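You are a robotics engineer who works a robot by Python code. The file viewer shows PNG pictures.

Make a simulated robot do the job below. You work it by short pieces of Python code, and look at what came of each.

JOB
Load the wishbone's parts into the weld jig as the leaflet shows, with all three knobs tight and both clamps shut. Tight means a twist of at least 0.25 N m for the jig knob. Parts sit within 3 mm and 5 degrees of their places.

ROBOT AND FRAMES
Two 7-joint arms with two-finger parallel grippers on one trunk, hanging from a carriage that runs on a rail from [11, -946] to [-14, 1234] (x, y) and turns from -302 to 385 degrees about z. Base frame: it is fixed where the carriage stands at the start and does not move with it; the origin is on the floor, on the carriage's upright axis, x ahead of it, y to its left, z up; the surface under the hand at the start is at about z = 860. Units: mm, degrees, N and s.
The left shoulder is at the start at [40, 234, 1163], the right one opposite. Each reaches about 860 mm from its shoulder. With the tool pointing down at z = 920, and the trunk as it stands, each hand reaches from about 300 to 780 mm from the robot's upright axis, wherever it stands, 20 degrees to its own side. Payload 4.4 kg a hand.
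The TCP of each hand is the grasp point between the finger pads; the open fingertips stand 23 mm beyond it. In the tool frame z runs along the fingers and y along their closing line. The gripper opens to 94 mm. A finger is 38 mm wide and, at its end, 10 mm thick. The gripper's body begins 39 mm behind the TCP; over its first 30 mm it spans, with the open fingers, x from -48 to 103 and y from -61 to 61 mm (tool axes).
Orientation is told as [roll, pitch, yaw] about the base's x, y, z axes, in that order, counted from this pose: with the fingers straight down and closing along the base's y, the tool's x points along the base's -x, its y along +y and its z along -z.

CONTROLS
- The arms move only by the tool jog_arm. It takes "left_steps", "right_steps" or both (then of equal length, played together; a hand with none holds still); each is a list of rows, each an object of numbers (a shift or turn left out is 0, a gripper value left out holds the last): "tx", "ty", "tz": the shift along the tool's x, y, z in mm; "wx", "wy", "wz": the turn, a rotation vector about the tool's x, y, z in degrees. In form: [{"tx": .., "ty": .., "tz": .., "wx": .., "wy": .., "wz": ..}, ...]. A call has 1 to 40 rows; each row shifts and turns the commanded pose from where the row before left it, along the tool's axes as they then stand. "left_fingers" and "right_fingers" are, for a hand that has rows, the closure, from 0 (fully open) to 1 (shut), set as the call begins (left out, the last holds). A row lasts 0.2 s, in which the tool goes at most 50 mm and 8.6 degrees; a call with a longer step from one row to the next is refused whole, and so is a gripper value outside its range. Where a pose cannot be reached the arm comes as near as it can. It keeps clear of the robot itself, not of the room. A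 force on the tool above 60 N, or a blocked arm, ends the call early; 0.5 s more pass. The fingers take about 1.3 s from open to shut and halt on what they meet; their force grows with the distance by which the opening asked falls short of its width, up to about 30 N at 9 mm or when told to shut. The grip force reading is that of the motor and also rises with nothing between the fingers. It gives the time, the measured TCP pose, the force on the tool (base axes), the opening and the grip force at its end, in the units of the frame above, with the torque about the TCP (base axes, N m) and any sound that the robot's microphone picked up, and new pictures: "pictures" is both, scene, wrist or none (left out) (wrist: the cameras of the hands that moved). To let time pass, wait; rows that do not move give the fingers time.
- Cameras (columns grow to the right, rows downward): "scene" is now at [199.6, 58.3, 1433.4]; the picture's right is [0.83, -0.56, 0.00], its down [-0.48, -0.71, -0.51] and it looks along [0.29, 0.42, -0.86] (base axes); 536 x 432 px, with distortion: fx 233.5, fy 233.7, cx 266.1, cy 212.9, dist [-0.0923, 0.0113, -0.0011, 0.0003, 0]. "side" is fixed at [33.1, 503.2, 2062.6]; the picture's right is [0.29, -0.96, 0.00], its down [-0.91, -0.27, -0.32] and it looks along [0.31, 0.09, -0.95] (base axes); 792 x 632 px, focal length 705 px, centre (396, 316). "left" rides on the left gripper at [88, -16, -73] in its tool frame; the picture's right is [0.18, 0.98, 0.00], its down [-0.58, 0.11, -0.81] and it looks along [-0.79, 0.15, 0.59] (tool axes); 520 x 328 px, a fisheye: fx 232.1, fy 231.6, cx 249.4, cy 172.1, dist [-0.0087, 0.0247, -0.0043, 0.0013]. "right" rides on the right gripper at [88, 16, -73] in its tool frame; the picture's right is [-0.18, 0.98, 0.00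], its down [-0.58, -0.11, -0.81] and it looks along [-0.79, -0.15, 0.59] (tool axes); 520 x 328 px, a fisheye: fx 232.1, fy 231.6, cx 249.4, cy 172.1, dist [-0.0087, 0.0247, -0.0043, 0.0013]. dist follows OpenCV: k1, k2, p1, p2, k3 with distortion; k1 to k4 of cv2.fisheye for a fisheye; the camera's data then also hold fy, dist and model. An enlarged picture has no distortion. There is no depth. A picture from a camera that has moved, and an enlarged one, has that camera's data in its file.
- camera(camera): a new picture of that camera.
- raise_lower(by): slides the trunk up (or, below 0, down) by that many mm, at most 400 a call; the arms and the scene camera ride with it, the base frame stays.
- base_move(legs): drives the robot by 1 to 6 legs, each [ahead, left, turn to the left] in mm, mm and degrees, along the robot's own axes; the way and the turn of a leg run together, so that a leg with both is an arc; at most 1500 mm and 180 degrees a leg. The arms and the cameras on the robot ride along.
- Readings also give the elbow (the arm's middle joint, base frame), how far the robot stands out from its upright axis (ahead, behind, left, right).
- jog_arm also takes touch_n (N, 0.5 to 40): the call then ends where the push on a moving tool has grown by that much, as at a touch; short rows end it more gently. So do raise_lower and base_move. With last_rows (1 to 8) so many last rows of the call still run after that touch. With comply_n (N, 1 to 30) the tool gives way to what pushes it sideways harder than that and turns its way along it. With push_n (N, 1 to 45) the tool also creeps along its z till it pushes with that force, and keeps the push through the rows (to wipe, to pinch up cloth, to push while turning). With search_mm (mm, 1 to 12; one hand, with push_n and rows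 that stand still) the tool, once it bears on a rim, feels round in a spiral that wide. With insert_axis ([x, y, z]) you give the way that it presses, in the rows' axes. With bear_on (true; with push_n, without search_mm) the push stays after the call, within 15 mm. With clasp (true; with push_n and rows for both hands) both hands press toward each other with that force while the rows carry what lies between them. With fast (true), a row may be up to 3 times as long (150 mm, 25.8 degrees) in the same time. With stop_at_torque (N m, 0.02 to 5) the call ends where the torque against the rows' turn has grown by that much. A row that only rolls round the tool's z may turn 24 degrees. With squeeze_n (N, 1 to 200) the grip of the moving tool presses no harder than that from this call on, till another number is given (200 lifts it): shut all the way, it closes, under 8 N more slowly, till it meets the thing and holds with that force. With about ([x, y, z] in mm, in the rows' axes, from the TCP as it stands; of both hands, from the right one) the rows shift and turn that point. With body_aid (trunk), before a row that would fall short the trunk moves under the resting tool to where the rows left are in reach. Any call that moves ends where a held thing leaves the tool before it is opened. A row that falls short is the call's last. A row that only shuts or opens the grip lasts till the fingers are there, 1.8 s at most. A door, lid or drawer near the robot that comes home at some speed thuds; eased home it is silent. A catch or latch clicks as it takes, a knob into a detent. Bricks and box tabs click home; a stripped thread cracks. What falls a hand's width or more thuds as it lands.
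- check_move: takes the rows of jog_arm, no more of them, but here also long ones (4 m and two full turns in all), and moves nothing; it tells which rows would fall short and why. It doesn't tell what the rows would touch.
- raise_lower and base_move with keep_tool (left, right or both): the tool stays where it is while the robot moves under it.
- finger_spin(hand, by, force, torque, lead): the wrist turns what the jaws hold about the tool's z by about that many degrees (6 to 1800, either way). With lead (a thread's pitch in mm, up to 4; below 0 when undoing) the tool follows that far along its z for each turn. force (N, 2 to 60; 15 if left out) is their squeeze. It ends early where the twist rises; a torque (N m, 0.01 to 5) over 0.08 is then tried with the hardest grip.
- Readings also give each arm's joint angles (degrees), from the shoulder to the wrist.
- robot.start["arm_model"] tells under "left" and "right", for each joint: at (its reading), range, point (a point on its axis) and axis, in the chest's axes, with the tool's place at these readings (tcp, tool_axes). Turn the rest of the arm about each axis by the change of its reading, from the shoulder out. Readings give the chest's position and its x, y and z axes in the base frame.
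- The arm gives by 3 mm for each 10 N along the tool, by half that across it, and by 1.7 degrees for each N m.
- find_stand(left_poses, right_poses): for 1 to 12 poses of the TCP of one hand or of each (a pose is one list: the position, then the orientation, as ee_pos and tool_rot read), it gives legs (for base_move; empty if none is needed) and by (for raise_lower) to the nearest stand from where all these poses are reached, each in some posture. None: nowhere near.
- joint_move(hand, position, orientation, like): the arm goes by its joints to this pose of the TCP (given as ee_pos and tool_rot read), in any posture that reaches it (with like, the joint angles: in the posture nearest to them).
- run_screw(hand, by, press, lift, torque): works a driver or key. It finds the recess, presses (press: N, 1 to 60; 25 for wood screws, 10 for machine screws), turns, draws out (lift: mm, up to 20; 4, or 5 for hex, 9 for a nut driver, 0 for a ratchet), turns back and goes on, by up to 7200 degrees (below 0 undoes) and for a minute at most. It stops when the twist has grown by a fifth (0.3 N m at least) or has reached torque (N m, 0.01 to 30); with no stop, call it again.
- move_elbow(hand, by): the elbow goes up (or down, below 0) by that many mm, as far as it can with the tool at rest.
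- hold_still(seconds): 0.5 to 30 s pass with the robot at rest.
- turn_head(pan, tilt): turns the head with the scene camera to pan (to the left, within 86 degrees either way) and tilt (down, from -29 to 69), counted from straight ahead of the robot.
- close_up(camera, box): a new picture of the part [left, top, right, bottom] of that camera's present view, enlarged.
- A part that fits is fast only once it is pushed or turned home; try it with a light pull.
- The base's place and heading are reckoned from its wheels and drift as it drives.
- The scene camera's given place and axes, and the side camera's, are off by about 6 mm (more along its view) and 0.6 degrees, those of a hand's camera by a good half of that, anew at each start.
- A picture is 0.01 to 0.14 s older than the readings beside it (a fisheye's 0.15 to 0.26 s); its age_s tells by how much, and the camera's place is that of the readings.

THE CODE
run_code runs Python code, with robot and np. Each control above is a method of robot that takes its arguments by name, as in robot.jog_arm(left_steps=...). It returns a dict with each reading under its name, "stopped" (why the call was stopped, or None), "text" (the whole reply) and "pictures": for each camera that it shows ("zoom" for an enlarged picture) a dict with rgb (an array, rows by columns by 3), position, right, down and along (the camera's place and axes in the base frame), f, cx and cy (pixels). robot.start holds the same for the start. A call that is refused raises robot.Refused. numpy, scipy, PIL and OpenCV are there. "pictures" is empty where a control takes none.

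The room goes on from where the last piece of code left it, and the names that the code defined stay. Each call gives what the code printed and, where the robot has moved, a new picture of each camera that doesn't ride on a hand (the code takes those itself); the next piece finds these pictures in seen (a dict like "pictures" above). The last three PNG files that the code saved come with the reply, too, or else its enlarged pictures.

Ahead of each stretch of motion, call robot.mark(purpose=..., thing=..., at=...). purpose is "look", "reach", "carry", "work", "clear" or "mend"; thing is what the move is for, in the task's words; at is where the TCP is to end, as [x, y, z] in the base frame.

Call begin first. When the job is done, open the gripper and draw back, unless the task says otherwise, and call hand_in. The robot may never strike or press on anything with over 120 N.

Request:
begin()

```text
The code runs in /workdir/runs/start0.
t: 0.0
left_ee_pos: [330.8, 479.1, 1221.2]
left_tool_rot: [0.0, 0.0, 0.0]
left_contact_force: [0.3, 0.4, -0.6]
left_torque: [-0.01, -0.02, -0.02]
left_finger_gap: 93.8
left_grasp_force: 0.1
left_joint angles: [6.7, 100.9, 23.2, 113.3, 113.4, -112.1, 29.7]
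left_elbow: [61.0, 601.2, 1246.1]
right_ee_pos: [516.6, 39.9, 1158.7]
right_tool_rot: [0.0, 0.0, 0.0]
right_contact_force: [0.1, 0.0, -0.3]
right_torque: [0.03, 0.0, 0.04]
right_finger_gap: 94.0
right_grasp_force: 0.0
right_joint angles: [91.2, 5.1, -64.9, 81.6, 87.4, -115.2, 76.2]
right_elbow: [415.3, -240.2, 1183.6]
trunk travel left (down, up): [-300.0, 470.0]
robot x, y, heading: [1.1, -2.0, -0.2]
stands out: [564.0, 94.0, 674.0, 314.0]
chest position: [-0.2, -0.4, 1162.4]
chest axes: [[1.0, 0.0, 0.0], [0.0, 1.0, 0.0], [0.0, 0.0, 1.0]]
head pan, tilt: [55.9, 59.3]
at 0 s; pictures: scene, side
```

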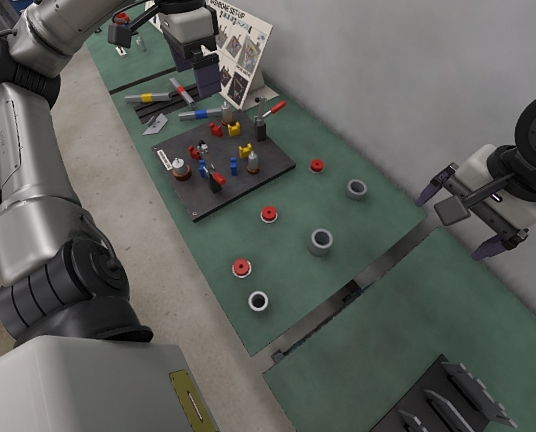

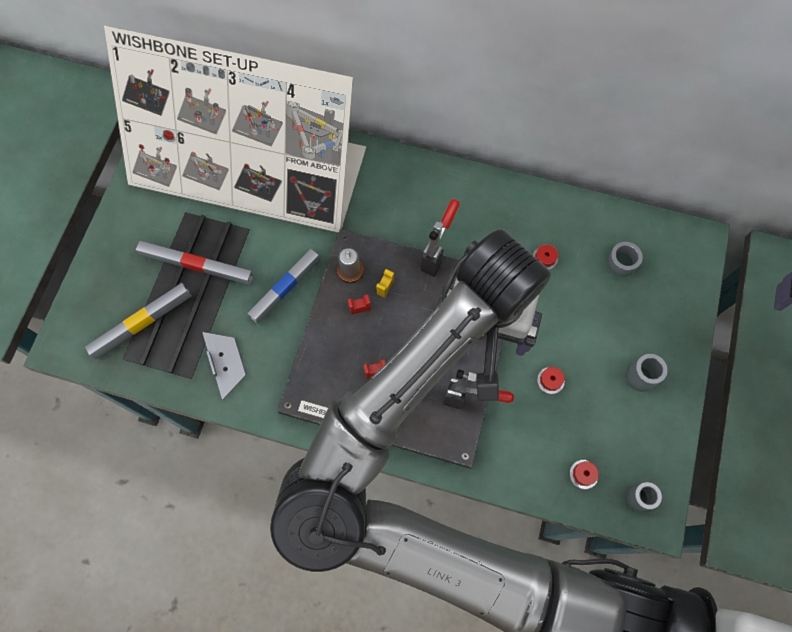

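```python
from PIL import Image
import cv2
print(robot.start.keys())
print(robot.start['arm_model'])
def save(p,name):
    Image.fromarray(p['rgb']).save(name)
r=robot.close_up(camera='side',box=[100,20,360,230])
print(r['text']); z=r['pictures']['zoom']; print({k:v for k,v in z.items() if k!='rgb'}, z['rgb'].shape)
save(z,'a.png')
r=robot.close_up(camera='side',box=[105,40,235,140]); save(r['pictures']['zoom'],'b.png')
r=robot.close_up(camera='side',box=[225,65,355,170]); save(r['pictures']['zoom'],'c.png')
```

```text
dict_keys(['stopped', 'text', 't', 'left_ee_pos', 'left_tool_rot', 'left_contact_force', 'left_torque', 'left_finger_gap', 'left_grasp_force', 'left_joint angles', 'left_elbow', 'right_ee_pos', 'right_tool_rot', 'right_contact_force', 'right_torque', 'right_finger_gap', 'right_grasp_force', 'right_joint angles', 'right_elbow', 'trunk travel left (down, up)', 'robot x, y, heading', 'stands out', 'chest position', 'chest axes', 'head pan, tilt', 'pictures', 'arm_model'])
{'left': {'at': [6.69, 100.94, 23.22, 113.33, 113.39, -112.14, 29.65], 'range': [[-66.0, 170.0], [-23.0, 147.0], [-147.0, 147.0], [2.0, 144.0], [-164.0, 164.0], [-115.0, 115.0], [-172.0, 172.0]], 'point': [[40.0, 161.4, 0.0], [40.0, 234.4, 0.0], [37.5, 344.7, 21.2], [58.8, 599.7, 86.0], [152.9, 579.3, 136.7], [331.1, 478.0, 220.1], [331.1, 478.0, 165.1]], 'axis': [[0.0, -1.0, 0.0], [0.9932, 0.0, 0.1165], [0.0221, -0.9818, -0.1885], [0.4967, 0.1745, -0.8502], [-0.8055, 0.4576, -0.3766], [-0.494, -0.8695, 0.0], [0.0003, -0.0001, 1.0]], 'slides': [False, False, False, False, False, False, False], 'tcp': [331.1, 478.0, 58.1], 'tool_axes': [[-1.0, -0.0009, 0.0003], [-0.0009, 1.0, 0.0001], [-0.0003, 0.0001, -1.0]]}, 'right': {'at': [91.24, 5.1, -64.85, 81.58, 87.37, -115.17, 76.18], 'range': [[-66.0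, 170.0], [-23.0, 147.0], [-147.0, 147.0], [2.0, 144.0], [-164.0, 164.0], [-115.0, 115.0], [-172.0, 172.0]], 'point': [[40.0, -161.4, 0.0], [40.0, -234.3, 0.0], [151.9, -244.3, 2.4], [415.2, -239.4, 21.4], [468.2, -154.8, 64.4], [516.0, 39.8, 158.5], [516.1, 39.8, 103.5]], 'axis': [[0.0, -1.0, 0.0], [0.0216, 0.0, -0.9998], [0.9958, -0.0889, 0.0215], [-0.0573, -0.4232, 0.9042], [0.2163, 0.8789, 0.4251], [0.971, -0.2392, 0.0004], [0.0003, -0.0002, -1.0]], 'slides': [False, False, False, False, False, False, False], 'tcp': [516.1, 39.7, -3.5], 'tool_axes': [[-1.0, 0.0003, -0.0003], [0.0003, 1.0, -0.0002], [0.0003, -0.0002, -1.0]]}}
3.01 times; it has an f, cx and cy of its own
{'position': array([  33.1,  503.2, 2062.6]), 'right': array([ 0.2886, -0.9575,  0.    ]), 'down': array([-0.9071, -0.2734, -0.3199]), 'along': array([ 0.3063,  0.0923, -0.9474]), 'f': 2121.4, 'cx': 895.6, 'cy': 890.8, 'age_s': 0.125} (632, 792, 3)
at 0 s; pictures: a.png, b.png, c.png
```

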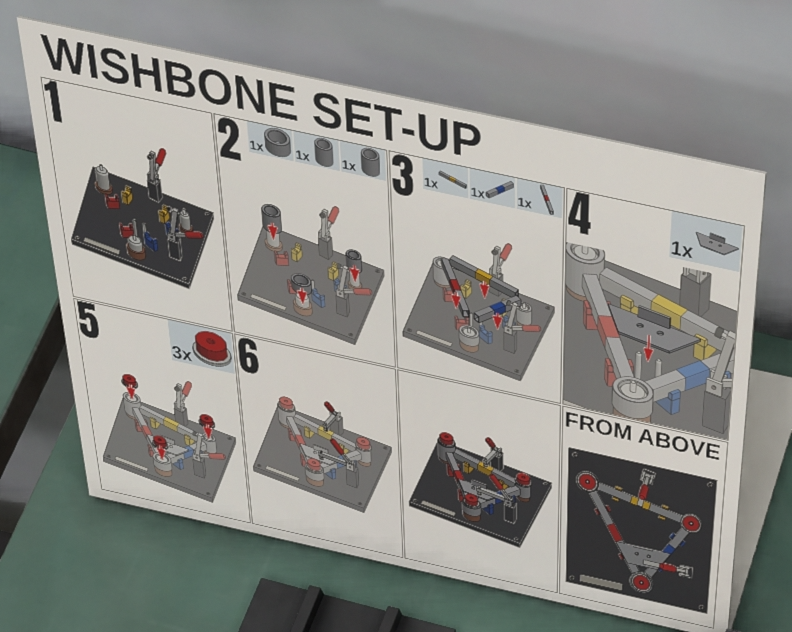

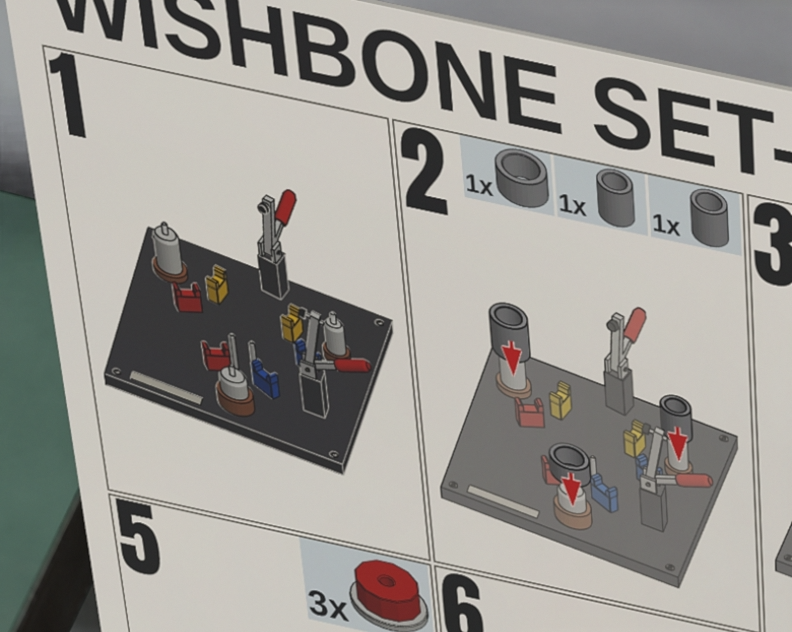

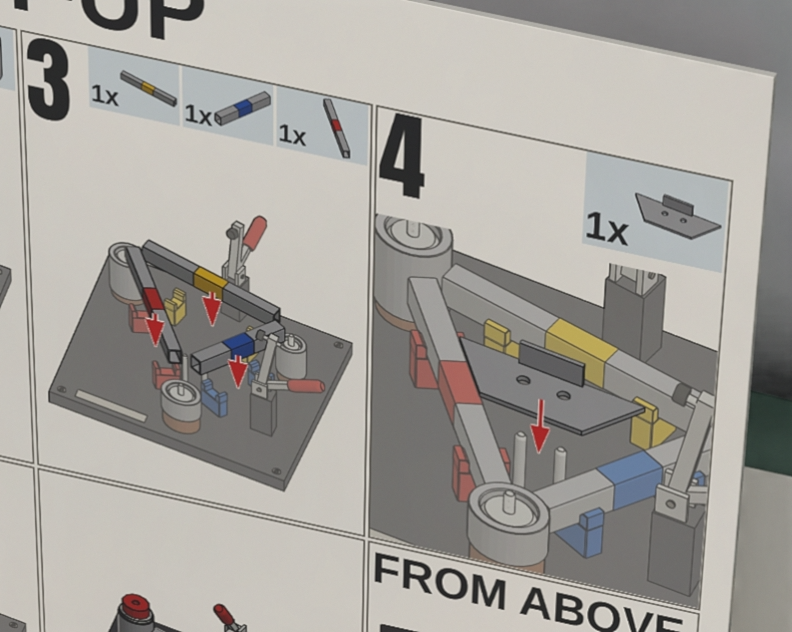

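```python
r=robot.close_up(camera='side',box=[118,110,238,205]); save(r['pictures']['zoom'],'a.png')
r=robot.close_up(camera='side',box=[225,135,345,230]); save(r['pictures']['zoom'],'b.png')
r=robot.close_up(camera='side',box=[175,130,290,215]); save(r['pictures']['zoom'],'c.png')
```

```text
at 0 s; pictures: a.png, b.png, c.png
```

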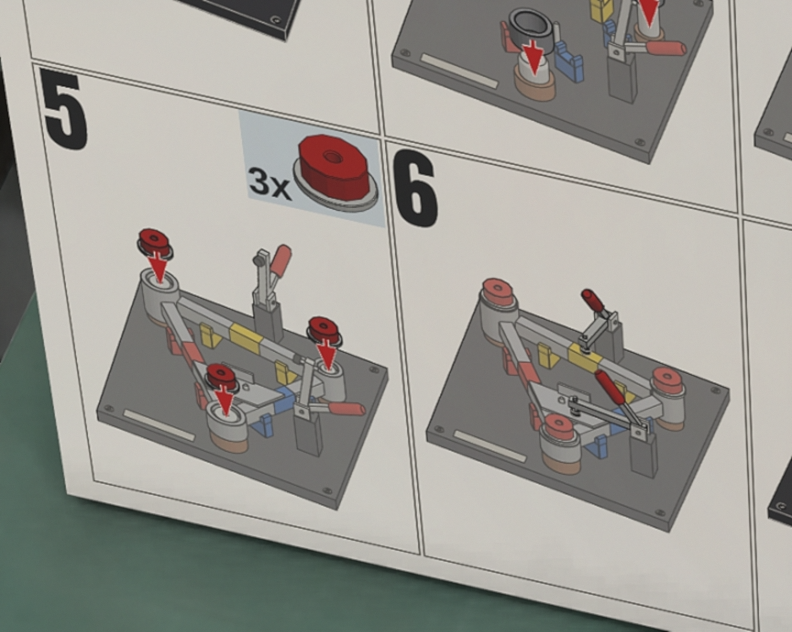

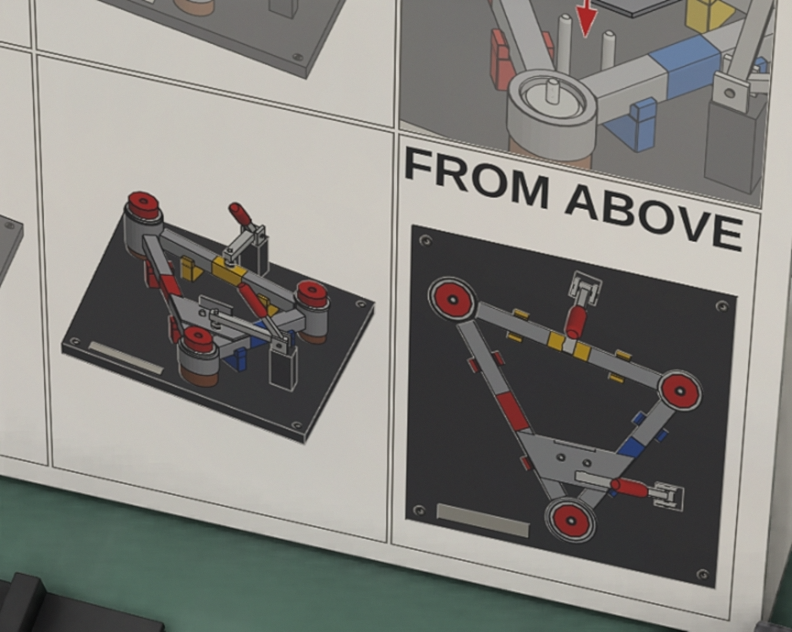

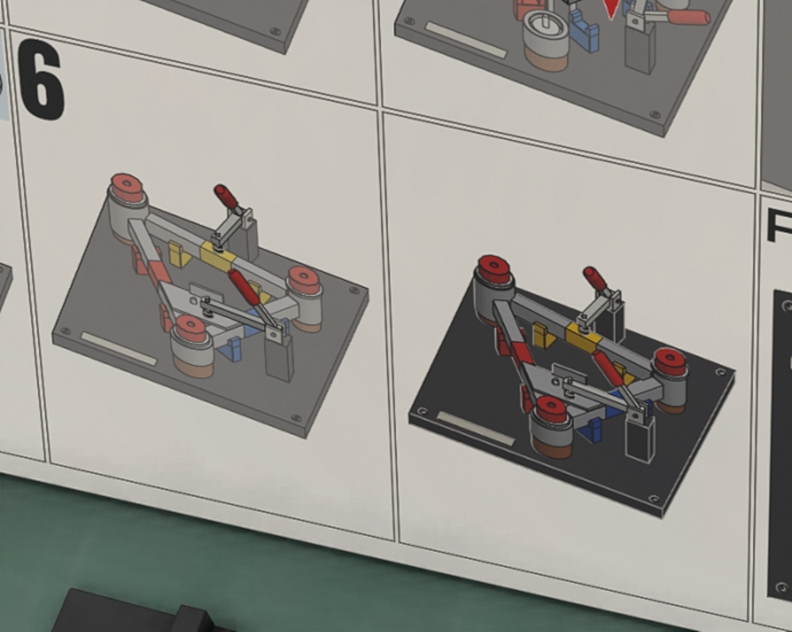

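```python
r=robot.close_up(camera='side',box=[70,200,330,410]); save(r['pictures']['zoom'],'a.png')
r=robot.close_up(camera='scene',box=[140,85,310,225]); save(r['pictures']['zoom'],'b.png')
r=robot.close_up(camera='side',box=[500,220,720,530]); save(r['pictures']['zoom'],'c.png')
```

```text
at 0 s; pictures: a.png, b.png, c.png
```

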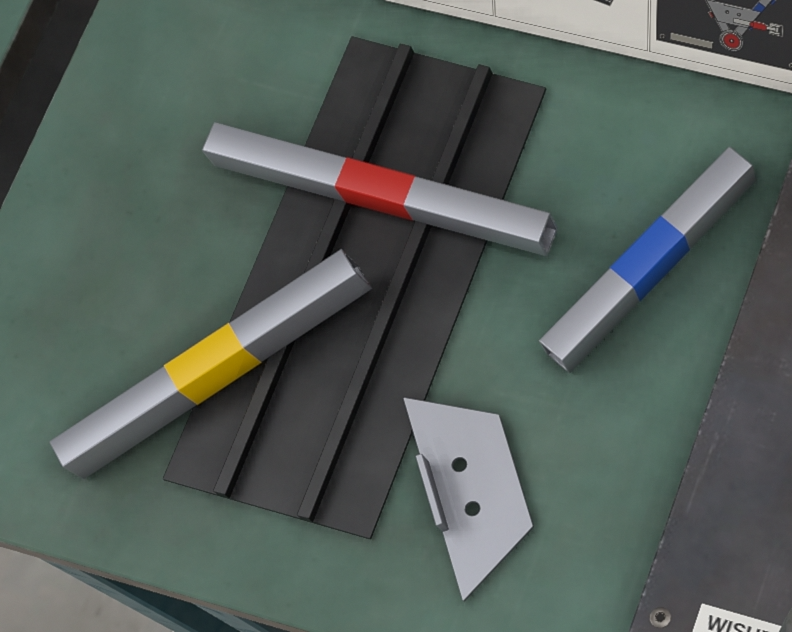

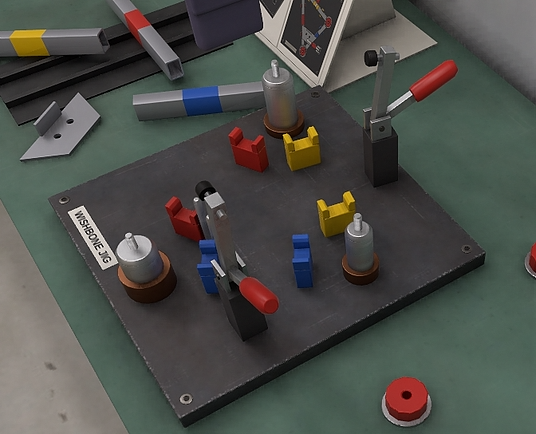

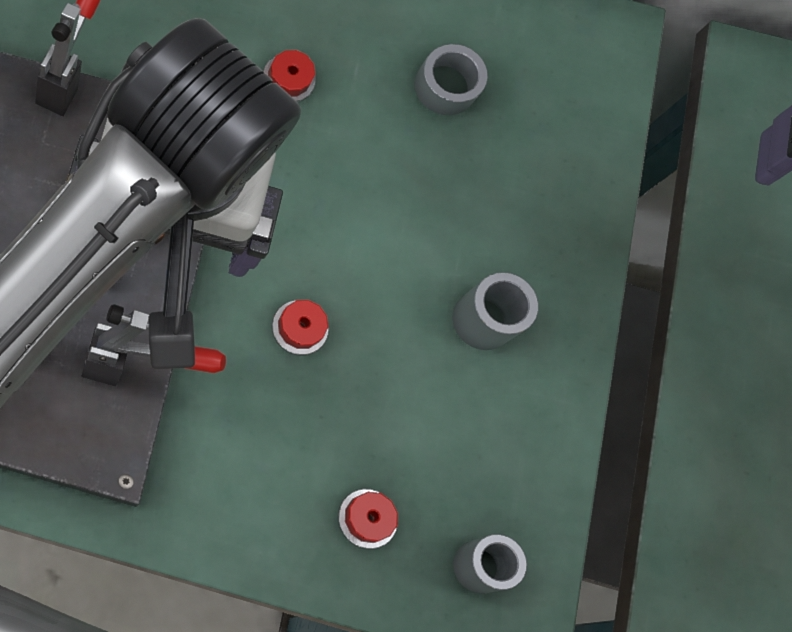

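```python
from scipy.spatial.transform import Rotation as Rot
from scipy.optimize import least_squares
np.set_printoptions(precision=2,suppress=True,linewidth=160)
def ray(p,u,v):
    f=p['f']; fy=p.get('fy',f)
    if 'dist' in p and p.get('dist') is not None:
        K=np.array([[f,0,p['cx']],[0,fy,p['cy']],[0,0,1.]]); d=np.array(p['dist'],float)
        pt=np.array([[[u,v]]],float)
        if 'fish' in str(p.get('model','')):
            x,y=cv2.fisheye.undistortPoints(pt,K,d)[0,0]
        else:
            x,y=cv2.undistortPointsIter(pt,K,d,None,None,(3,100,1e-9))[0,0]
    else:
        x=(u-p['cx'])/f; y=(v-p['cy'])/fy
    r=x*np.array(p['right'])+y*np.array(p['down'])+np.array(p['along'])
    return r/np.linalg.norm(r)
def onz(p,u,v,z):
    r=ray(p,u,v); o=np.array(p['position']); return o+r*(z-o[2])/r[2]
def proj(p,P):
    P=np.atleast_2d(np.array(P,float))-np.array(p['position'])
    X=np.stack([P@np.array(p['right']),P@np.array(p['down']),P@np.array(p['along'])],1)
    f=p['f']; fy=p.get('fy',f)
    K=np.array([[f,0,p['cx']],[0,fy,p['cy']],[0,0,1.]])
    if 'dist' in p and p.get('dist') is not None:
        d=np.array(p['dist'],float)
        if 'fish' in str(p.get('model','')):
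            return cv2.fisheye.projectPoints(X[None],np.zeros(3),np.zeros(3),K,d)[0][0]
        return cv2.projectPoints(X,np.zeros(3),np.zeros(3),K,d)[0][:,0]
    return np.stack([f*X[:,0]/X[:,2]+p['cx'],fy*X[:,1]/X[:,2]+p['cy']],1)
def tri(obs):
    A=np.zeros((3,3)); b=np.zeros(3)
    for p,u,v in obs:
        r=ray(p,u,v); M=np.eye(3)-np.outer(r,r); A+=M; b+=M@np.array(p['position'])
    X=np.linalg.solve(A,b)
    res=[np.linalg.norm(np.cross(X-np.array(p['position']),ray(p,u,v))) for p,u,v in obs]
    return X,np.round(res,1)
def meta(p): return {k:v for k,v in p.items() if k!='rgb'}
def zoom(cam,box,name=None):
    p=robot.close_up(camera=cam,box=box)['pictures']['zoom']
    if name: save(p,name)
    return p
def cam(c,name=None):
    p=robot.camera(camera=c)['pictures'][c]
    if name: save(p,name)
    return p
L0=cam('left','a.png'); R0=cam('right','b.png'); print(meta(L0),meta(R0)); S0=cam('scene'); print(meta(S0)); D0=cam('side')
```

```text
{'position': array([ 243.1,  461.1, 1294.4]), 'right': array([-0.18,  0.98,  0.  ]), 'down': array([0.58, 0.11, 0.81]), 'along': array([ 0.79,  0.15, -0.59]), 'f': 232.1, 'cx': 249.4, 'cy': 172.1, 'fy': 231.6, 'dist': array([-0.01,  0.02, -0.  ,  0.  ]), 'model': 'fisheye', 'age_s': 0.203} {'position': array([ 429.1,   55.5, 1232.9]), 'right': array([0.18, 0.98, 0.  ]), 'down': array([ 0.58, -0.11,  0.81]), 'along': array([ 0.79, -0.15, -0.59]), 'f': 232.1, 'cx': 249.4, 'cy': 172.1, 'fy': 231.6, 'dist': array([-0.01,  0.02, -0.  ,  0.  ]), 'model': 'fisheye', 'age_s': 0.191}
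{'position': array([ 199.6,   58.3, 1433.4]), 'right': array([ 0.83, -0.56,  0.  ]), 'down': array([-0.48, -0.71, -0.51]), 'along': array([ 0.29,  0.42, -0.86]), 'f': 233.5, 'cx': 266.1, 'cy': 212.9, 'fy': 233.7, 'dist': array([-0.09,  0.01, -0.  ,  0.  ,  0.  ]), 'model': 'radial', 'age_s': 0.106}
at 0 s; pictures: a.png, b.png
```

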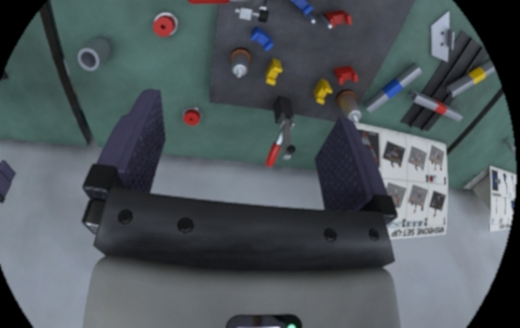

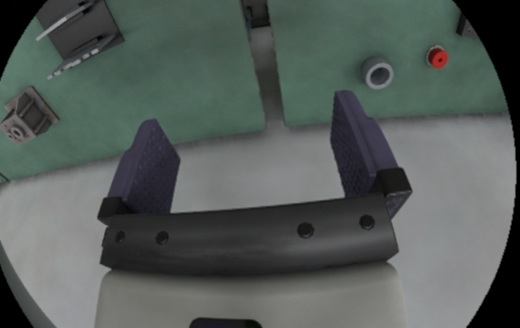

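```python
Z1=zoom('scene',[150,135,240,210],'a.png')
Z2=zoom('scene',[195,90,295,180],'b.png')
Z3=zoom('left',[200,0,390,170],'c.png')
print(meta(Z1),meta(Z2),meta(Z3))
```

```text
{'position': array([ 199.6,   58.3, 1433.4]), 'right': array([ 0.83, -0.56,  0.  ]), 'down': array([-0.48, -0.71, -0.51]), 'along': array([ 0.29,  0.42, -0.86]), 'f': 1306.3, 'cx': 677.1, 'cy': 449.9, 'age_s': 0.106} {'position': array([ 199.6,   58.3, 1433.4]), 'right': array([ 0.83, -0.56,  0.  ]), 'down': array([-0.48, -0.71, -0.51]), 'along': array([ 0.29,  0.42, -0.86]), 'f': 1077.0, 'cx': 369.3, 'cy': 585.6, 'age_s': 0.106} {'position': array([ 243.1,  461.1, 1294.4]), 'right': array([-0.18,  0.98,  0.  ]), 'down': array([0.58, 0.11, 0.81]), 'along': array([ 0.79,  0.15, -0.59]), 'f': 452.2, 'cx': 120.8, 'cy': 506.6, 'age_s': 0.203}
at 0 s; pictures: a.png, b.png, c.png
```

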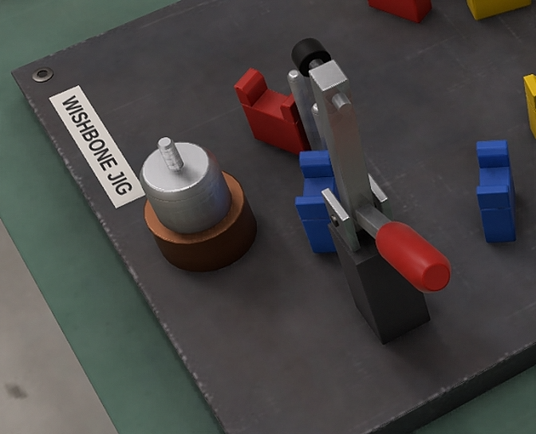

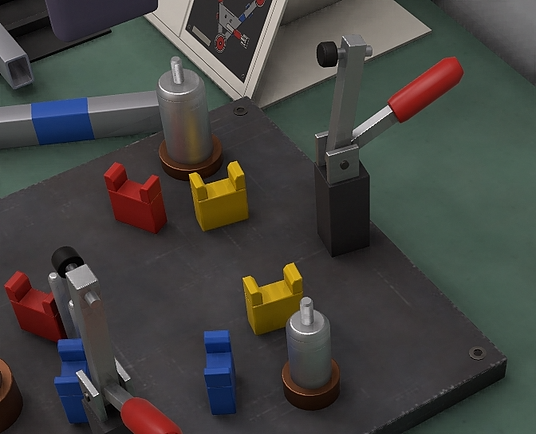

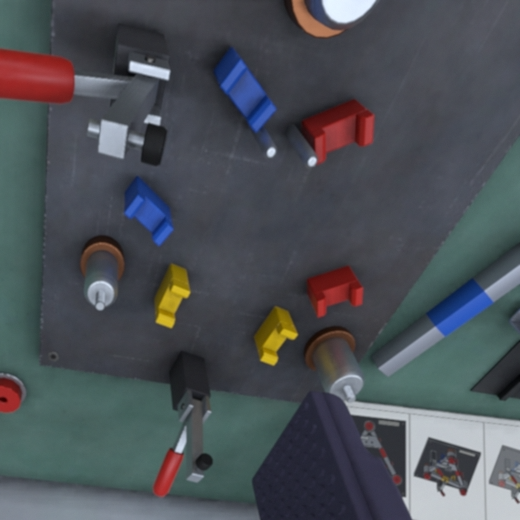

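```python
Z4=zoom('side',[320,190,480,320],'a.png')
Z5=zoom('side',[400,350,560,480],'b.png')
Z6=zoom('scene',[215,150,380,320],'c.png')
```

```text
at 0 s; pictures: a.png, b.png, c.png
```

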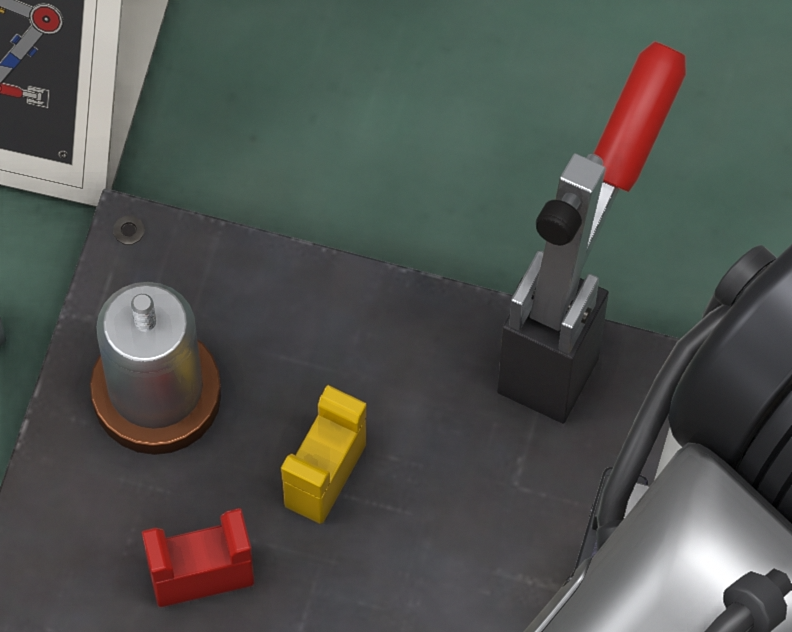

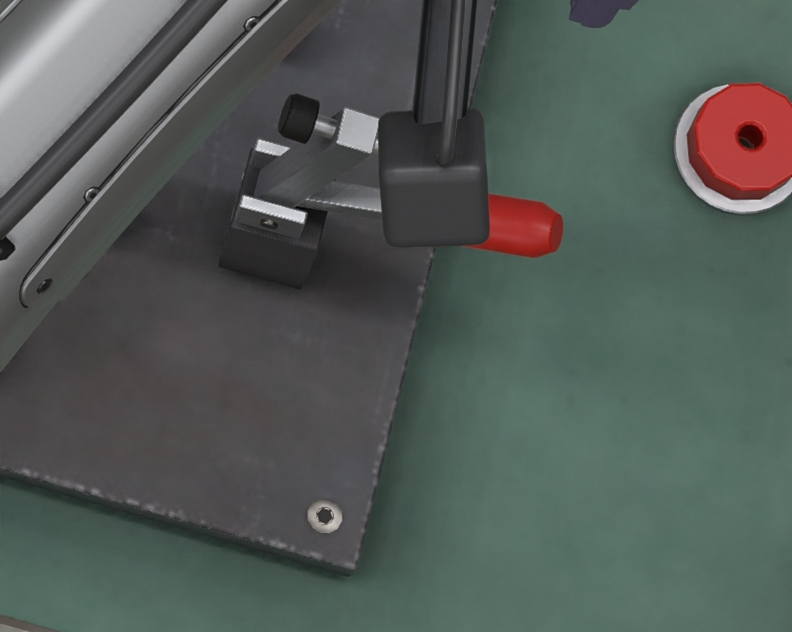

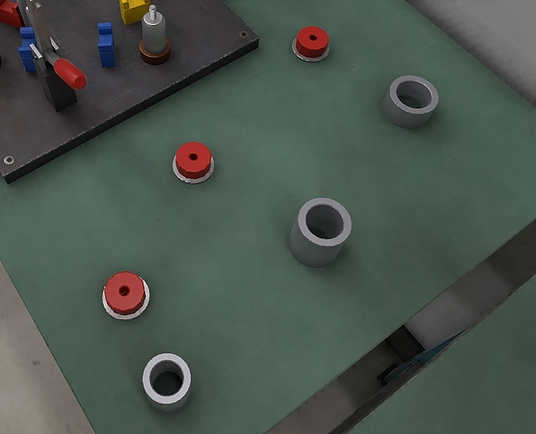

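```python
Z7=zoom('side',[520,225,660,300],'a.png')
Z8=zoom('side',[530,335,680,425],'b.png')
Z9=zoom('side',[550,440,682,530],'c.png')
```

```text
at 0 s; pictures: a.png, b.png, c.png
```

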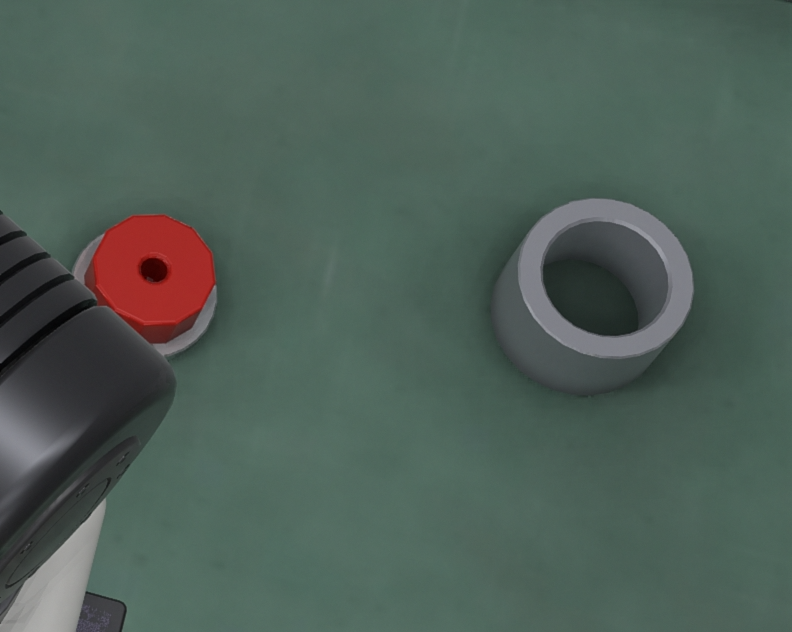

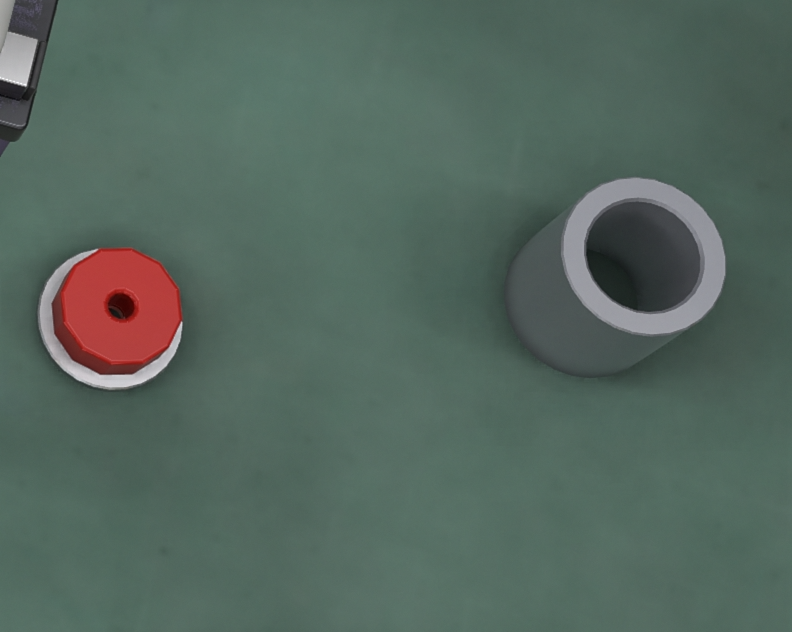

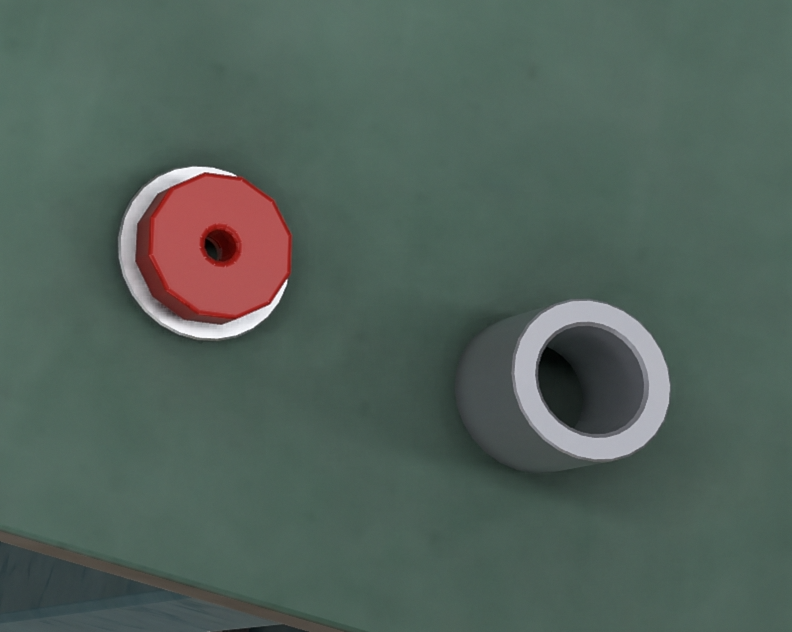

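```python
Z10=zoom('scene',[285,145,380,215],'a.png')
Z11=zoom('scene',[250,195,345,265],'b.png')
Z12=zoom('scene',[205,250,295,320],'c.png')
```

```text
at 0 s; pictures: a.png, b.png, c.png
```

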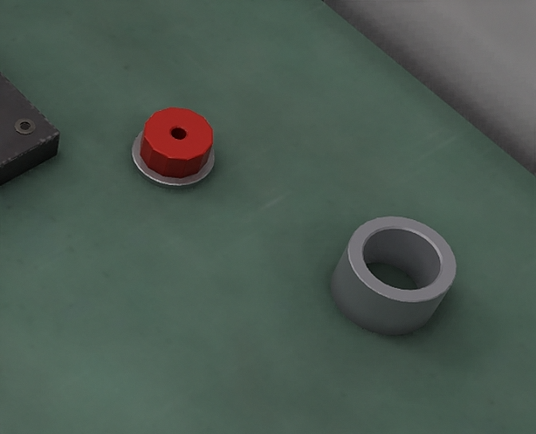

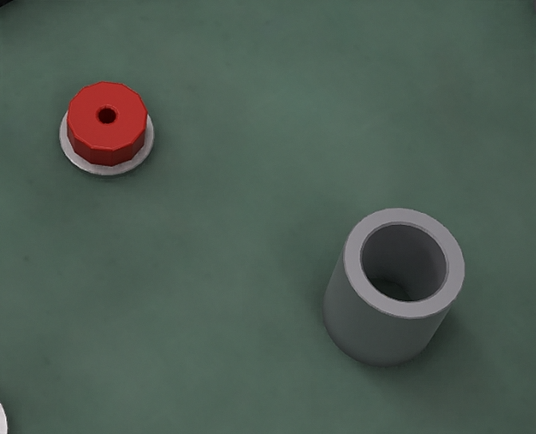

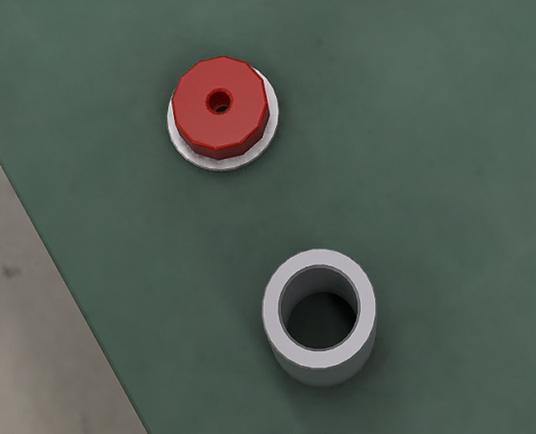

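```python
Z13=zoom('left',[70,0,240,140],'a.png')
Z14=zoom('right',[350,20,480,110],'b.png')
Z15=zoom('left',[360,0,510,140],'c.png')
```

```text
at 0 s; pictures: a.png, b.png, c.png
```

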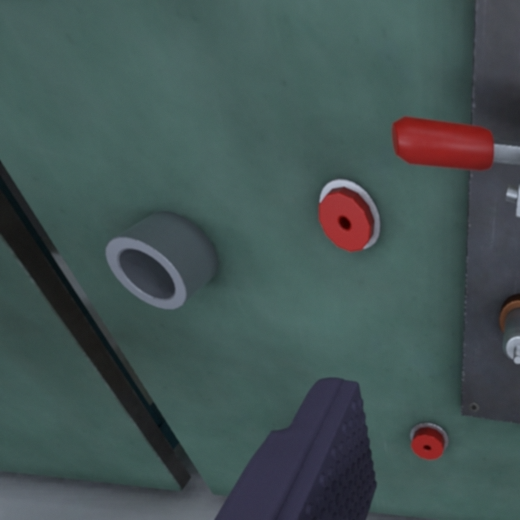

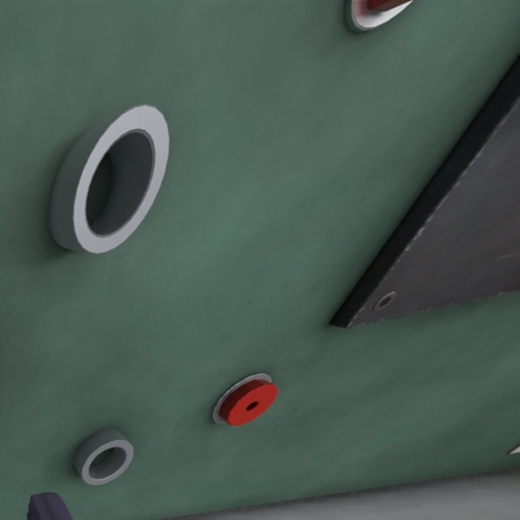

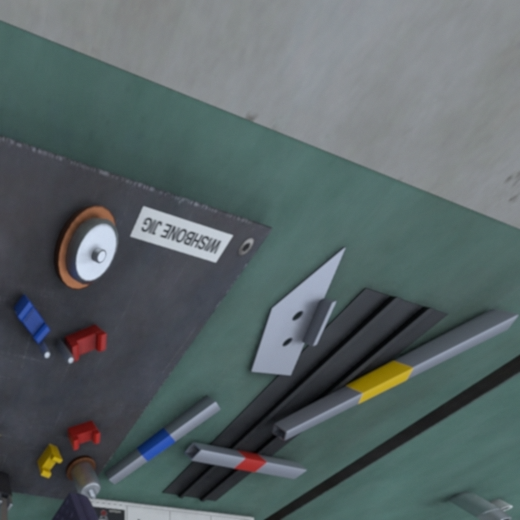

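```python
Z16=zoom('side',[180,310,330,430],'a.png')
Z17=zoom('scene',[118,70,228,150],'b.png')
Z18=zoom('side',[75,225,335,375],'c.png')
```

```text
at 0 s; pictures: a.png, b.png, c.png
```

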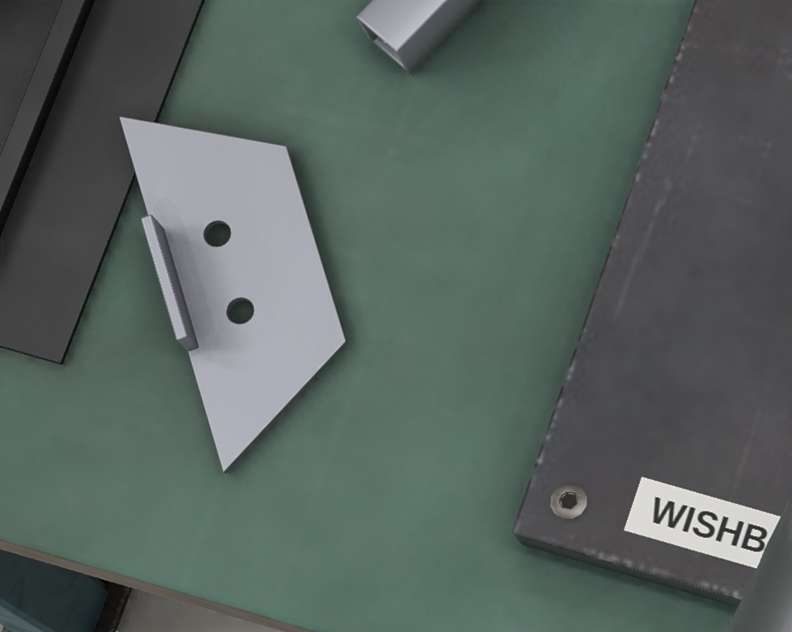

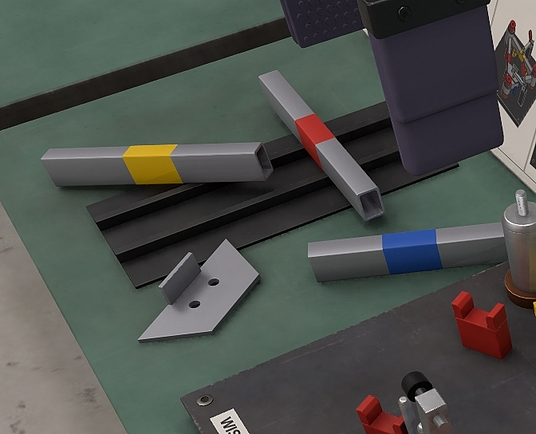

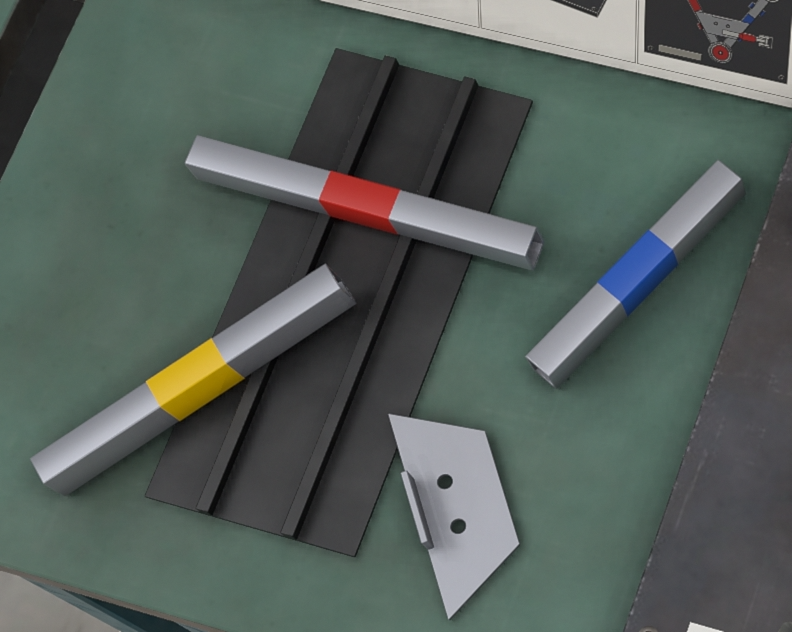

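```python
for p,c in [(Z1,'scene'),(Z2,'scene'),(Z3,'left'),(Z4,'side'),(Z5,'side'),(Z6,'scene'),(Z7,'side'),(Z8,'side'),(Z9,'side'),(Z10,'scene'),(Z11,'scene'),(Z12,'scene'),(Z13,'left'),(Z14,'right'),(Z15,'left'),(Z16,'side'),(Z17,'scene'),(Z18,'side'),(L0,'left'),(R0,'right'),(S0,'scene'),(D0,'side')]: p['cam']=c
OBS={
'K1':[(Z7,153.5,269),(Z10,178,133),(Z13,427,447),(Z14,251.5,405)],
'K2':[(Z8,121,306),(Z11,107,115),(Z13,344.5,222.5)],
'K3':[(Z9,221,245),(Z12,219,101)],
'BA':[(Z7,605.5,278),(Z10,402,259),(Z14,106,463)],
'BB':[(Z8,643.5,256),(Z11,404,263),(Z13,146,273)],
'BC':[(Z9,591,379.5),(Z12,319.5,308)],
'SFR':[(Z10,25,126.5),(Z2,477.5,352.5),(Z3,53,356.5),(Z13,474,407),(Z14,385,301)],
'SNR':[(Z5,324.5,516),(Z6,9,160)],
'SNL':[(Z16,568.5,502),(Z1,42.5,74),(Z17,205,400.5),(Z15,247,246)],
'SFL':[(Z4,129,229),(Z2,240,111)],
'PL':[(Z4,142.5,303),(Z2,177,60),(Z3,351,397)],
'PR':[(Z2,307,301),(Z3,100,305)],
'PN':[(Z1,165,143),(Z15,101,255.5)],
'G1':[(Z16,217,233.5),(Z17,213,282),(Z15,287,341)],
'G2':[(Z16,240,310.5),(Z17,195,304),(Z15,298,315)],
'Ga':[(Z16,120,117),(Z17,227,239)],
'Gb':[(Z16,287,147),(Z17,260,274),(Z15,251,371)],
'Gc':[(Z16,345,341),(Z17,213,331),(Z15,272,306)],
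'Gd':[(Z16,224,471),(Z17,138,340),(Z15,345,247)],
}
CAMS=['scene','side','left','right']
CAL={c:np.zeros(6) for c in CAMS}
def corr(p,cal=None):
    e=(cal or CAL)[p['cam']]
    M=np.stack([p['right'],p['down'],p['along']],1)
    M2=M@Rot.from_rotvec(np.radians(e[3:])).as_matrix()
    q=dict(p); q['position']=np.array(p['position'])+M@e[:3]; q['right'],q['down'],q['along']=M2.T
    return q
def bundle(OBS,extra=None,verbose=True):
    names=list(OBS); X0=np.array([tri([(corr(p),u,v) for p,u,v in OBS[n]])[0] for n in names])
    loc={n:[] for n in names}
    for n in names:
        for p,u,v in OBS[n]:
            M=np.stack([p['right'],p['down'],p['along']],1)
            loc[n].append((p['cam'],np.array(p['position']),M,np.linalg.solve(M,ray(p,u,v)),p['f']))
    sig={'scene':[4,4,6,.4,.4,.4],'side':[4,4,6,.4,.4,.4],'left':[2.2,2.2,3.3,.25,.25,.25],'right':[2.2,2.2,3.3,.25,.25,.25]}
    def f(x,det=False):
        cal={c:x[6*i:6*i+6] for i,c in enumerate(CAMS)}; X=x[24:].reshape(-1,3); out=[]; D={}
        Rs={c:Rot.from_rotvec(np.radians(cal[c][3:])).as_matrix() for c in CAMS}
        for n,P in zip(names,X):
            D[n]=[]
            for c,o,M,r,ff in loc[n]:
                d=P-(o+M@cal[c][:3]); rr=M@Rs[c]@r; e=np.cross(d,rr); dist=np.linalg.norm(d)
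                s=np.hypot(dist*1.0/ff,0.3)
                out+=list(e/s); D[n].append(round(float(np.linalg.norm(e)),1))
        for c in CAMS: out+=list(cal[c]/np.array(sig[c]))
        if extra: out+=extra(dict(zip(names,X)))
        return D if det else np.array(out)
    x0=np.r_[np.concatenate([CAL[c] for c in CAMS]),X0.ravel()]
    s=least_squares(f,x0,loss='soft_l1',f_scale=2.0)
    for i,c in enumerate(CAMS): CAL[c]=s.x[6*i:6*i+6]
    X=dict(zip(names,s.x[24:].reshape(-1,3))); D=f(s.x,True)
    if verbose:
        for c in CAMS: print(c,CAL[c])
        for n in names: print(n,X[n],D[n])
    return X
def ex(X):
    o=[(X[a][2]-X[b][2])/0.3 for a,b in [('K1','K2'),('K2','K3'),('SFR','SNR'),('SNR','SNL'),('SNL','SFL')]]
    return o
X=bundle(OBS,ex)
```

```text
scene [-2.07 -1.09  6.21 -0.21 -0.15 -0.33]
side [-0.38 -1.06 -2.47  0.16 -0.05  0.16]
left [-0.78 -0.03 -0.56  0.05 -0.05  0.03]
right [-0.24  0.01  0.25 -0.02 -0.01 -0.04]
K1 [613.32 390.18 879.7 ] [0.0, 0.1, 0.2, 0.4]
K2 [388.81 329.39 879.7 ] [0.2, 0.2, 0.3]
K3 [247.12 240.76 879.7 ] [0.0, 0.0]
BA [647.21 251.39 888.96] [0.1, 0.1, 0.3]
BB [440.92 179.27 916.53] [0.1, 0.0, 0.6]
BC [235.91 145.18 906.32] [0.0, 0.0]
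SFR [544.06 443.69 879.22] [0.4, 0.2, 0.7, 0.5, 0.7]
SNR [216.66 440.01 879.22] [0.1, 0.6]
SNL [213.06 751.99 879.25] [0.0, 0.3, 0.4, 1.0]
SFL [540.39 755.56 879.26] [0.2, 0.7]
PL [479.53 724.64 961.7 ] [0.0, 0.7, 1.2]
PR [434.43 479.95 957.1 ] [0.1, 0.1]
PN [245.26 585.39 948.62] [0.1, 0.5]
G1 [267.44 898.33 865.28] [0.1, 0.4, 0.4]
G2 [245.06 881.69 864.19] [0.0, 0.1, 0.6]
Ga [296.35 944.47 866.03] [0.1, 0.4]
Gb [302.87 886.81 864.88] [0.1, 0.4, 0.7]
Gc [245.69 845.09 861.87] [0.0, 0.5, 1.4]
Gd [192.83 867.58 862.6 ] [0.0, 0.4, 0.8]
at 0 s; pictures: none, as the robot has not moved
```

```python
def oz(p,u,v,z): return onz(corr(p),u,v,z)
def T(*obs): return tri([(corr(p),u,v) for p,u,v in obs])
def circ(p,pts,z):
    P=np.array([oz(p,u,v,z)[:2] for u,v in pts])
    s=least_squares(lambda x:np.linalg.norm(P-x[:2],axis=1)-x[2],np.r_[P.mean(0),10]); return s.x[:2],round(2*s.x[2],1),np.round(s.fun,1)
print('BA out',circ(Z7,[(518,272),(693,284),(600,198.5),(611,358)],889)); print('BA in',circ(Z7,[(543,272),(668,284),(600,221),(610,336)],889))
print('BB out',circ(Z8,[(562,250),(725,263),(637,178),(650,335)],916.5)); print('BB in',circ(Z8,[(586,250),(701,262),(639,201),(648,312)],916.5))
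print('BC out',circ(Z9,[(513,375),(670,385),(585,299),(597,460)],906.3)); print('BC in',circ(Z9,[(538,375),(644,384),(587,325),(595,434)],906.3))
print('knob',circ(Z9,[(149,232),(293,255),(206,173),(240,317),(291,236),(150,254)],879.7),circ(Z9,[(118,250),(200,166),(210,341),(140,308)],863))
print('PL top',circ(Z4,[(103,320),(188,322),(145,285),(146,360)],946))
print('PN top',circ(Z1,[(141,172),(209,164),(172,141),(178,193)],933))
print('PR top',circ(Z2,[(288,322),(326,322),(307,309),(307,335)],942))
Z19=zoom('side',[325,240,415,325],'a.png');Z19['cam']='side'
Z20=zoom('scene',[205,100,270,160],'b.png');Z20['cam']='scene'
Z21=zoom('scene',[215,135,275,185],'c.png');Z21['cam']='scene'
```

```text
BA out (array([647.24, 251.47]), np.float64(55.8), array([ 0.,  0., -0., -0.]))
BA in (array([647.06, 251.43]), np.float64(40.0), array([-0.1, -0.1,  0.1,  0.1]))
BB out (array([441.03, 179.3 ]), np.float64(51.4), array([ 0.,  0., -0., -0.]))
BB in (array([440.95, 179.28]), np.float64(36.3), array([-0., -0.,  0.,  0.]))
BC out (array([236.09, 145.09]), np.float64(41.6), array([-0., -0.,  0.,  0.]))
BC in (array([235.99, 145.19]), np.float64(28.1), array([-0., -0.,  0.,  0.]))
knob (array([247.1 , 240.84]), np.float64(39.5), array([ 0. ,  0.1, -0. , -0.1, -0. ,  0. ])) (array([246.58, 241.23]), np.float64(47.9), array([-0.1,  0. , -0.1,  0.2]))
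PL top (array([479.04, 724.49]), np.float64(29.6), array([ 0.3,  0.3, -0.3, -0.3]))
PN top (array([244.63, 584.47]), np.float64(35.0), array([-0.6, -0.6,  0.6,  0.7]))
PR top (array([432.64, 478.4 ]), np.float64(22.5), array([ 0.4,  0.4, -0.4, -0.4]))
at 0 s; pictures: a.png, b.png, c.png
```

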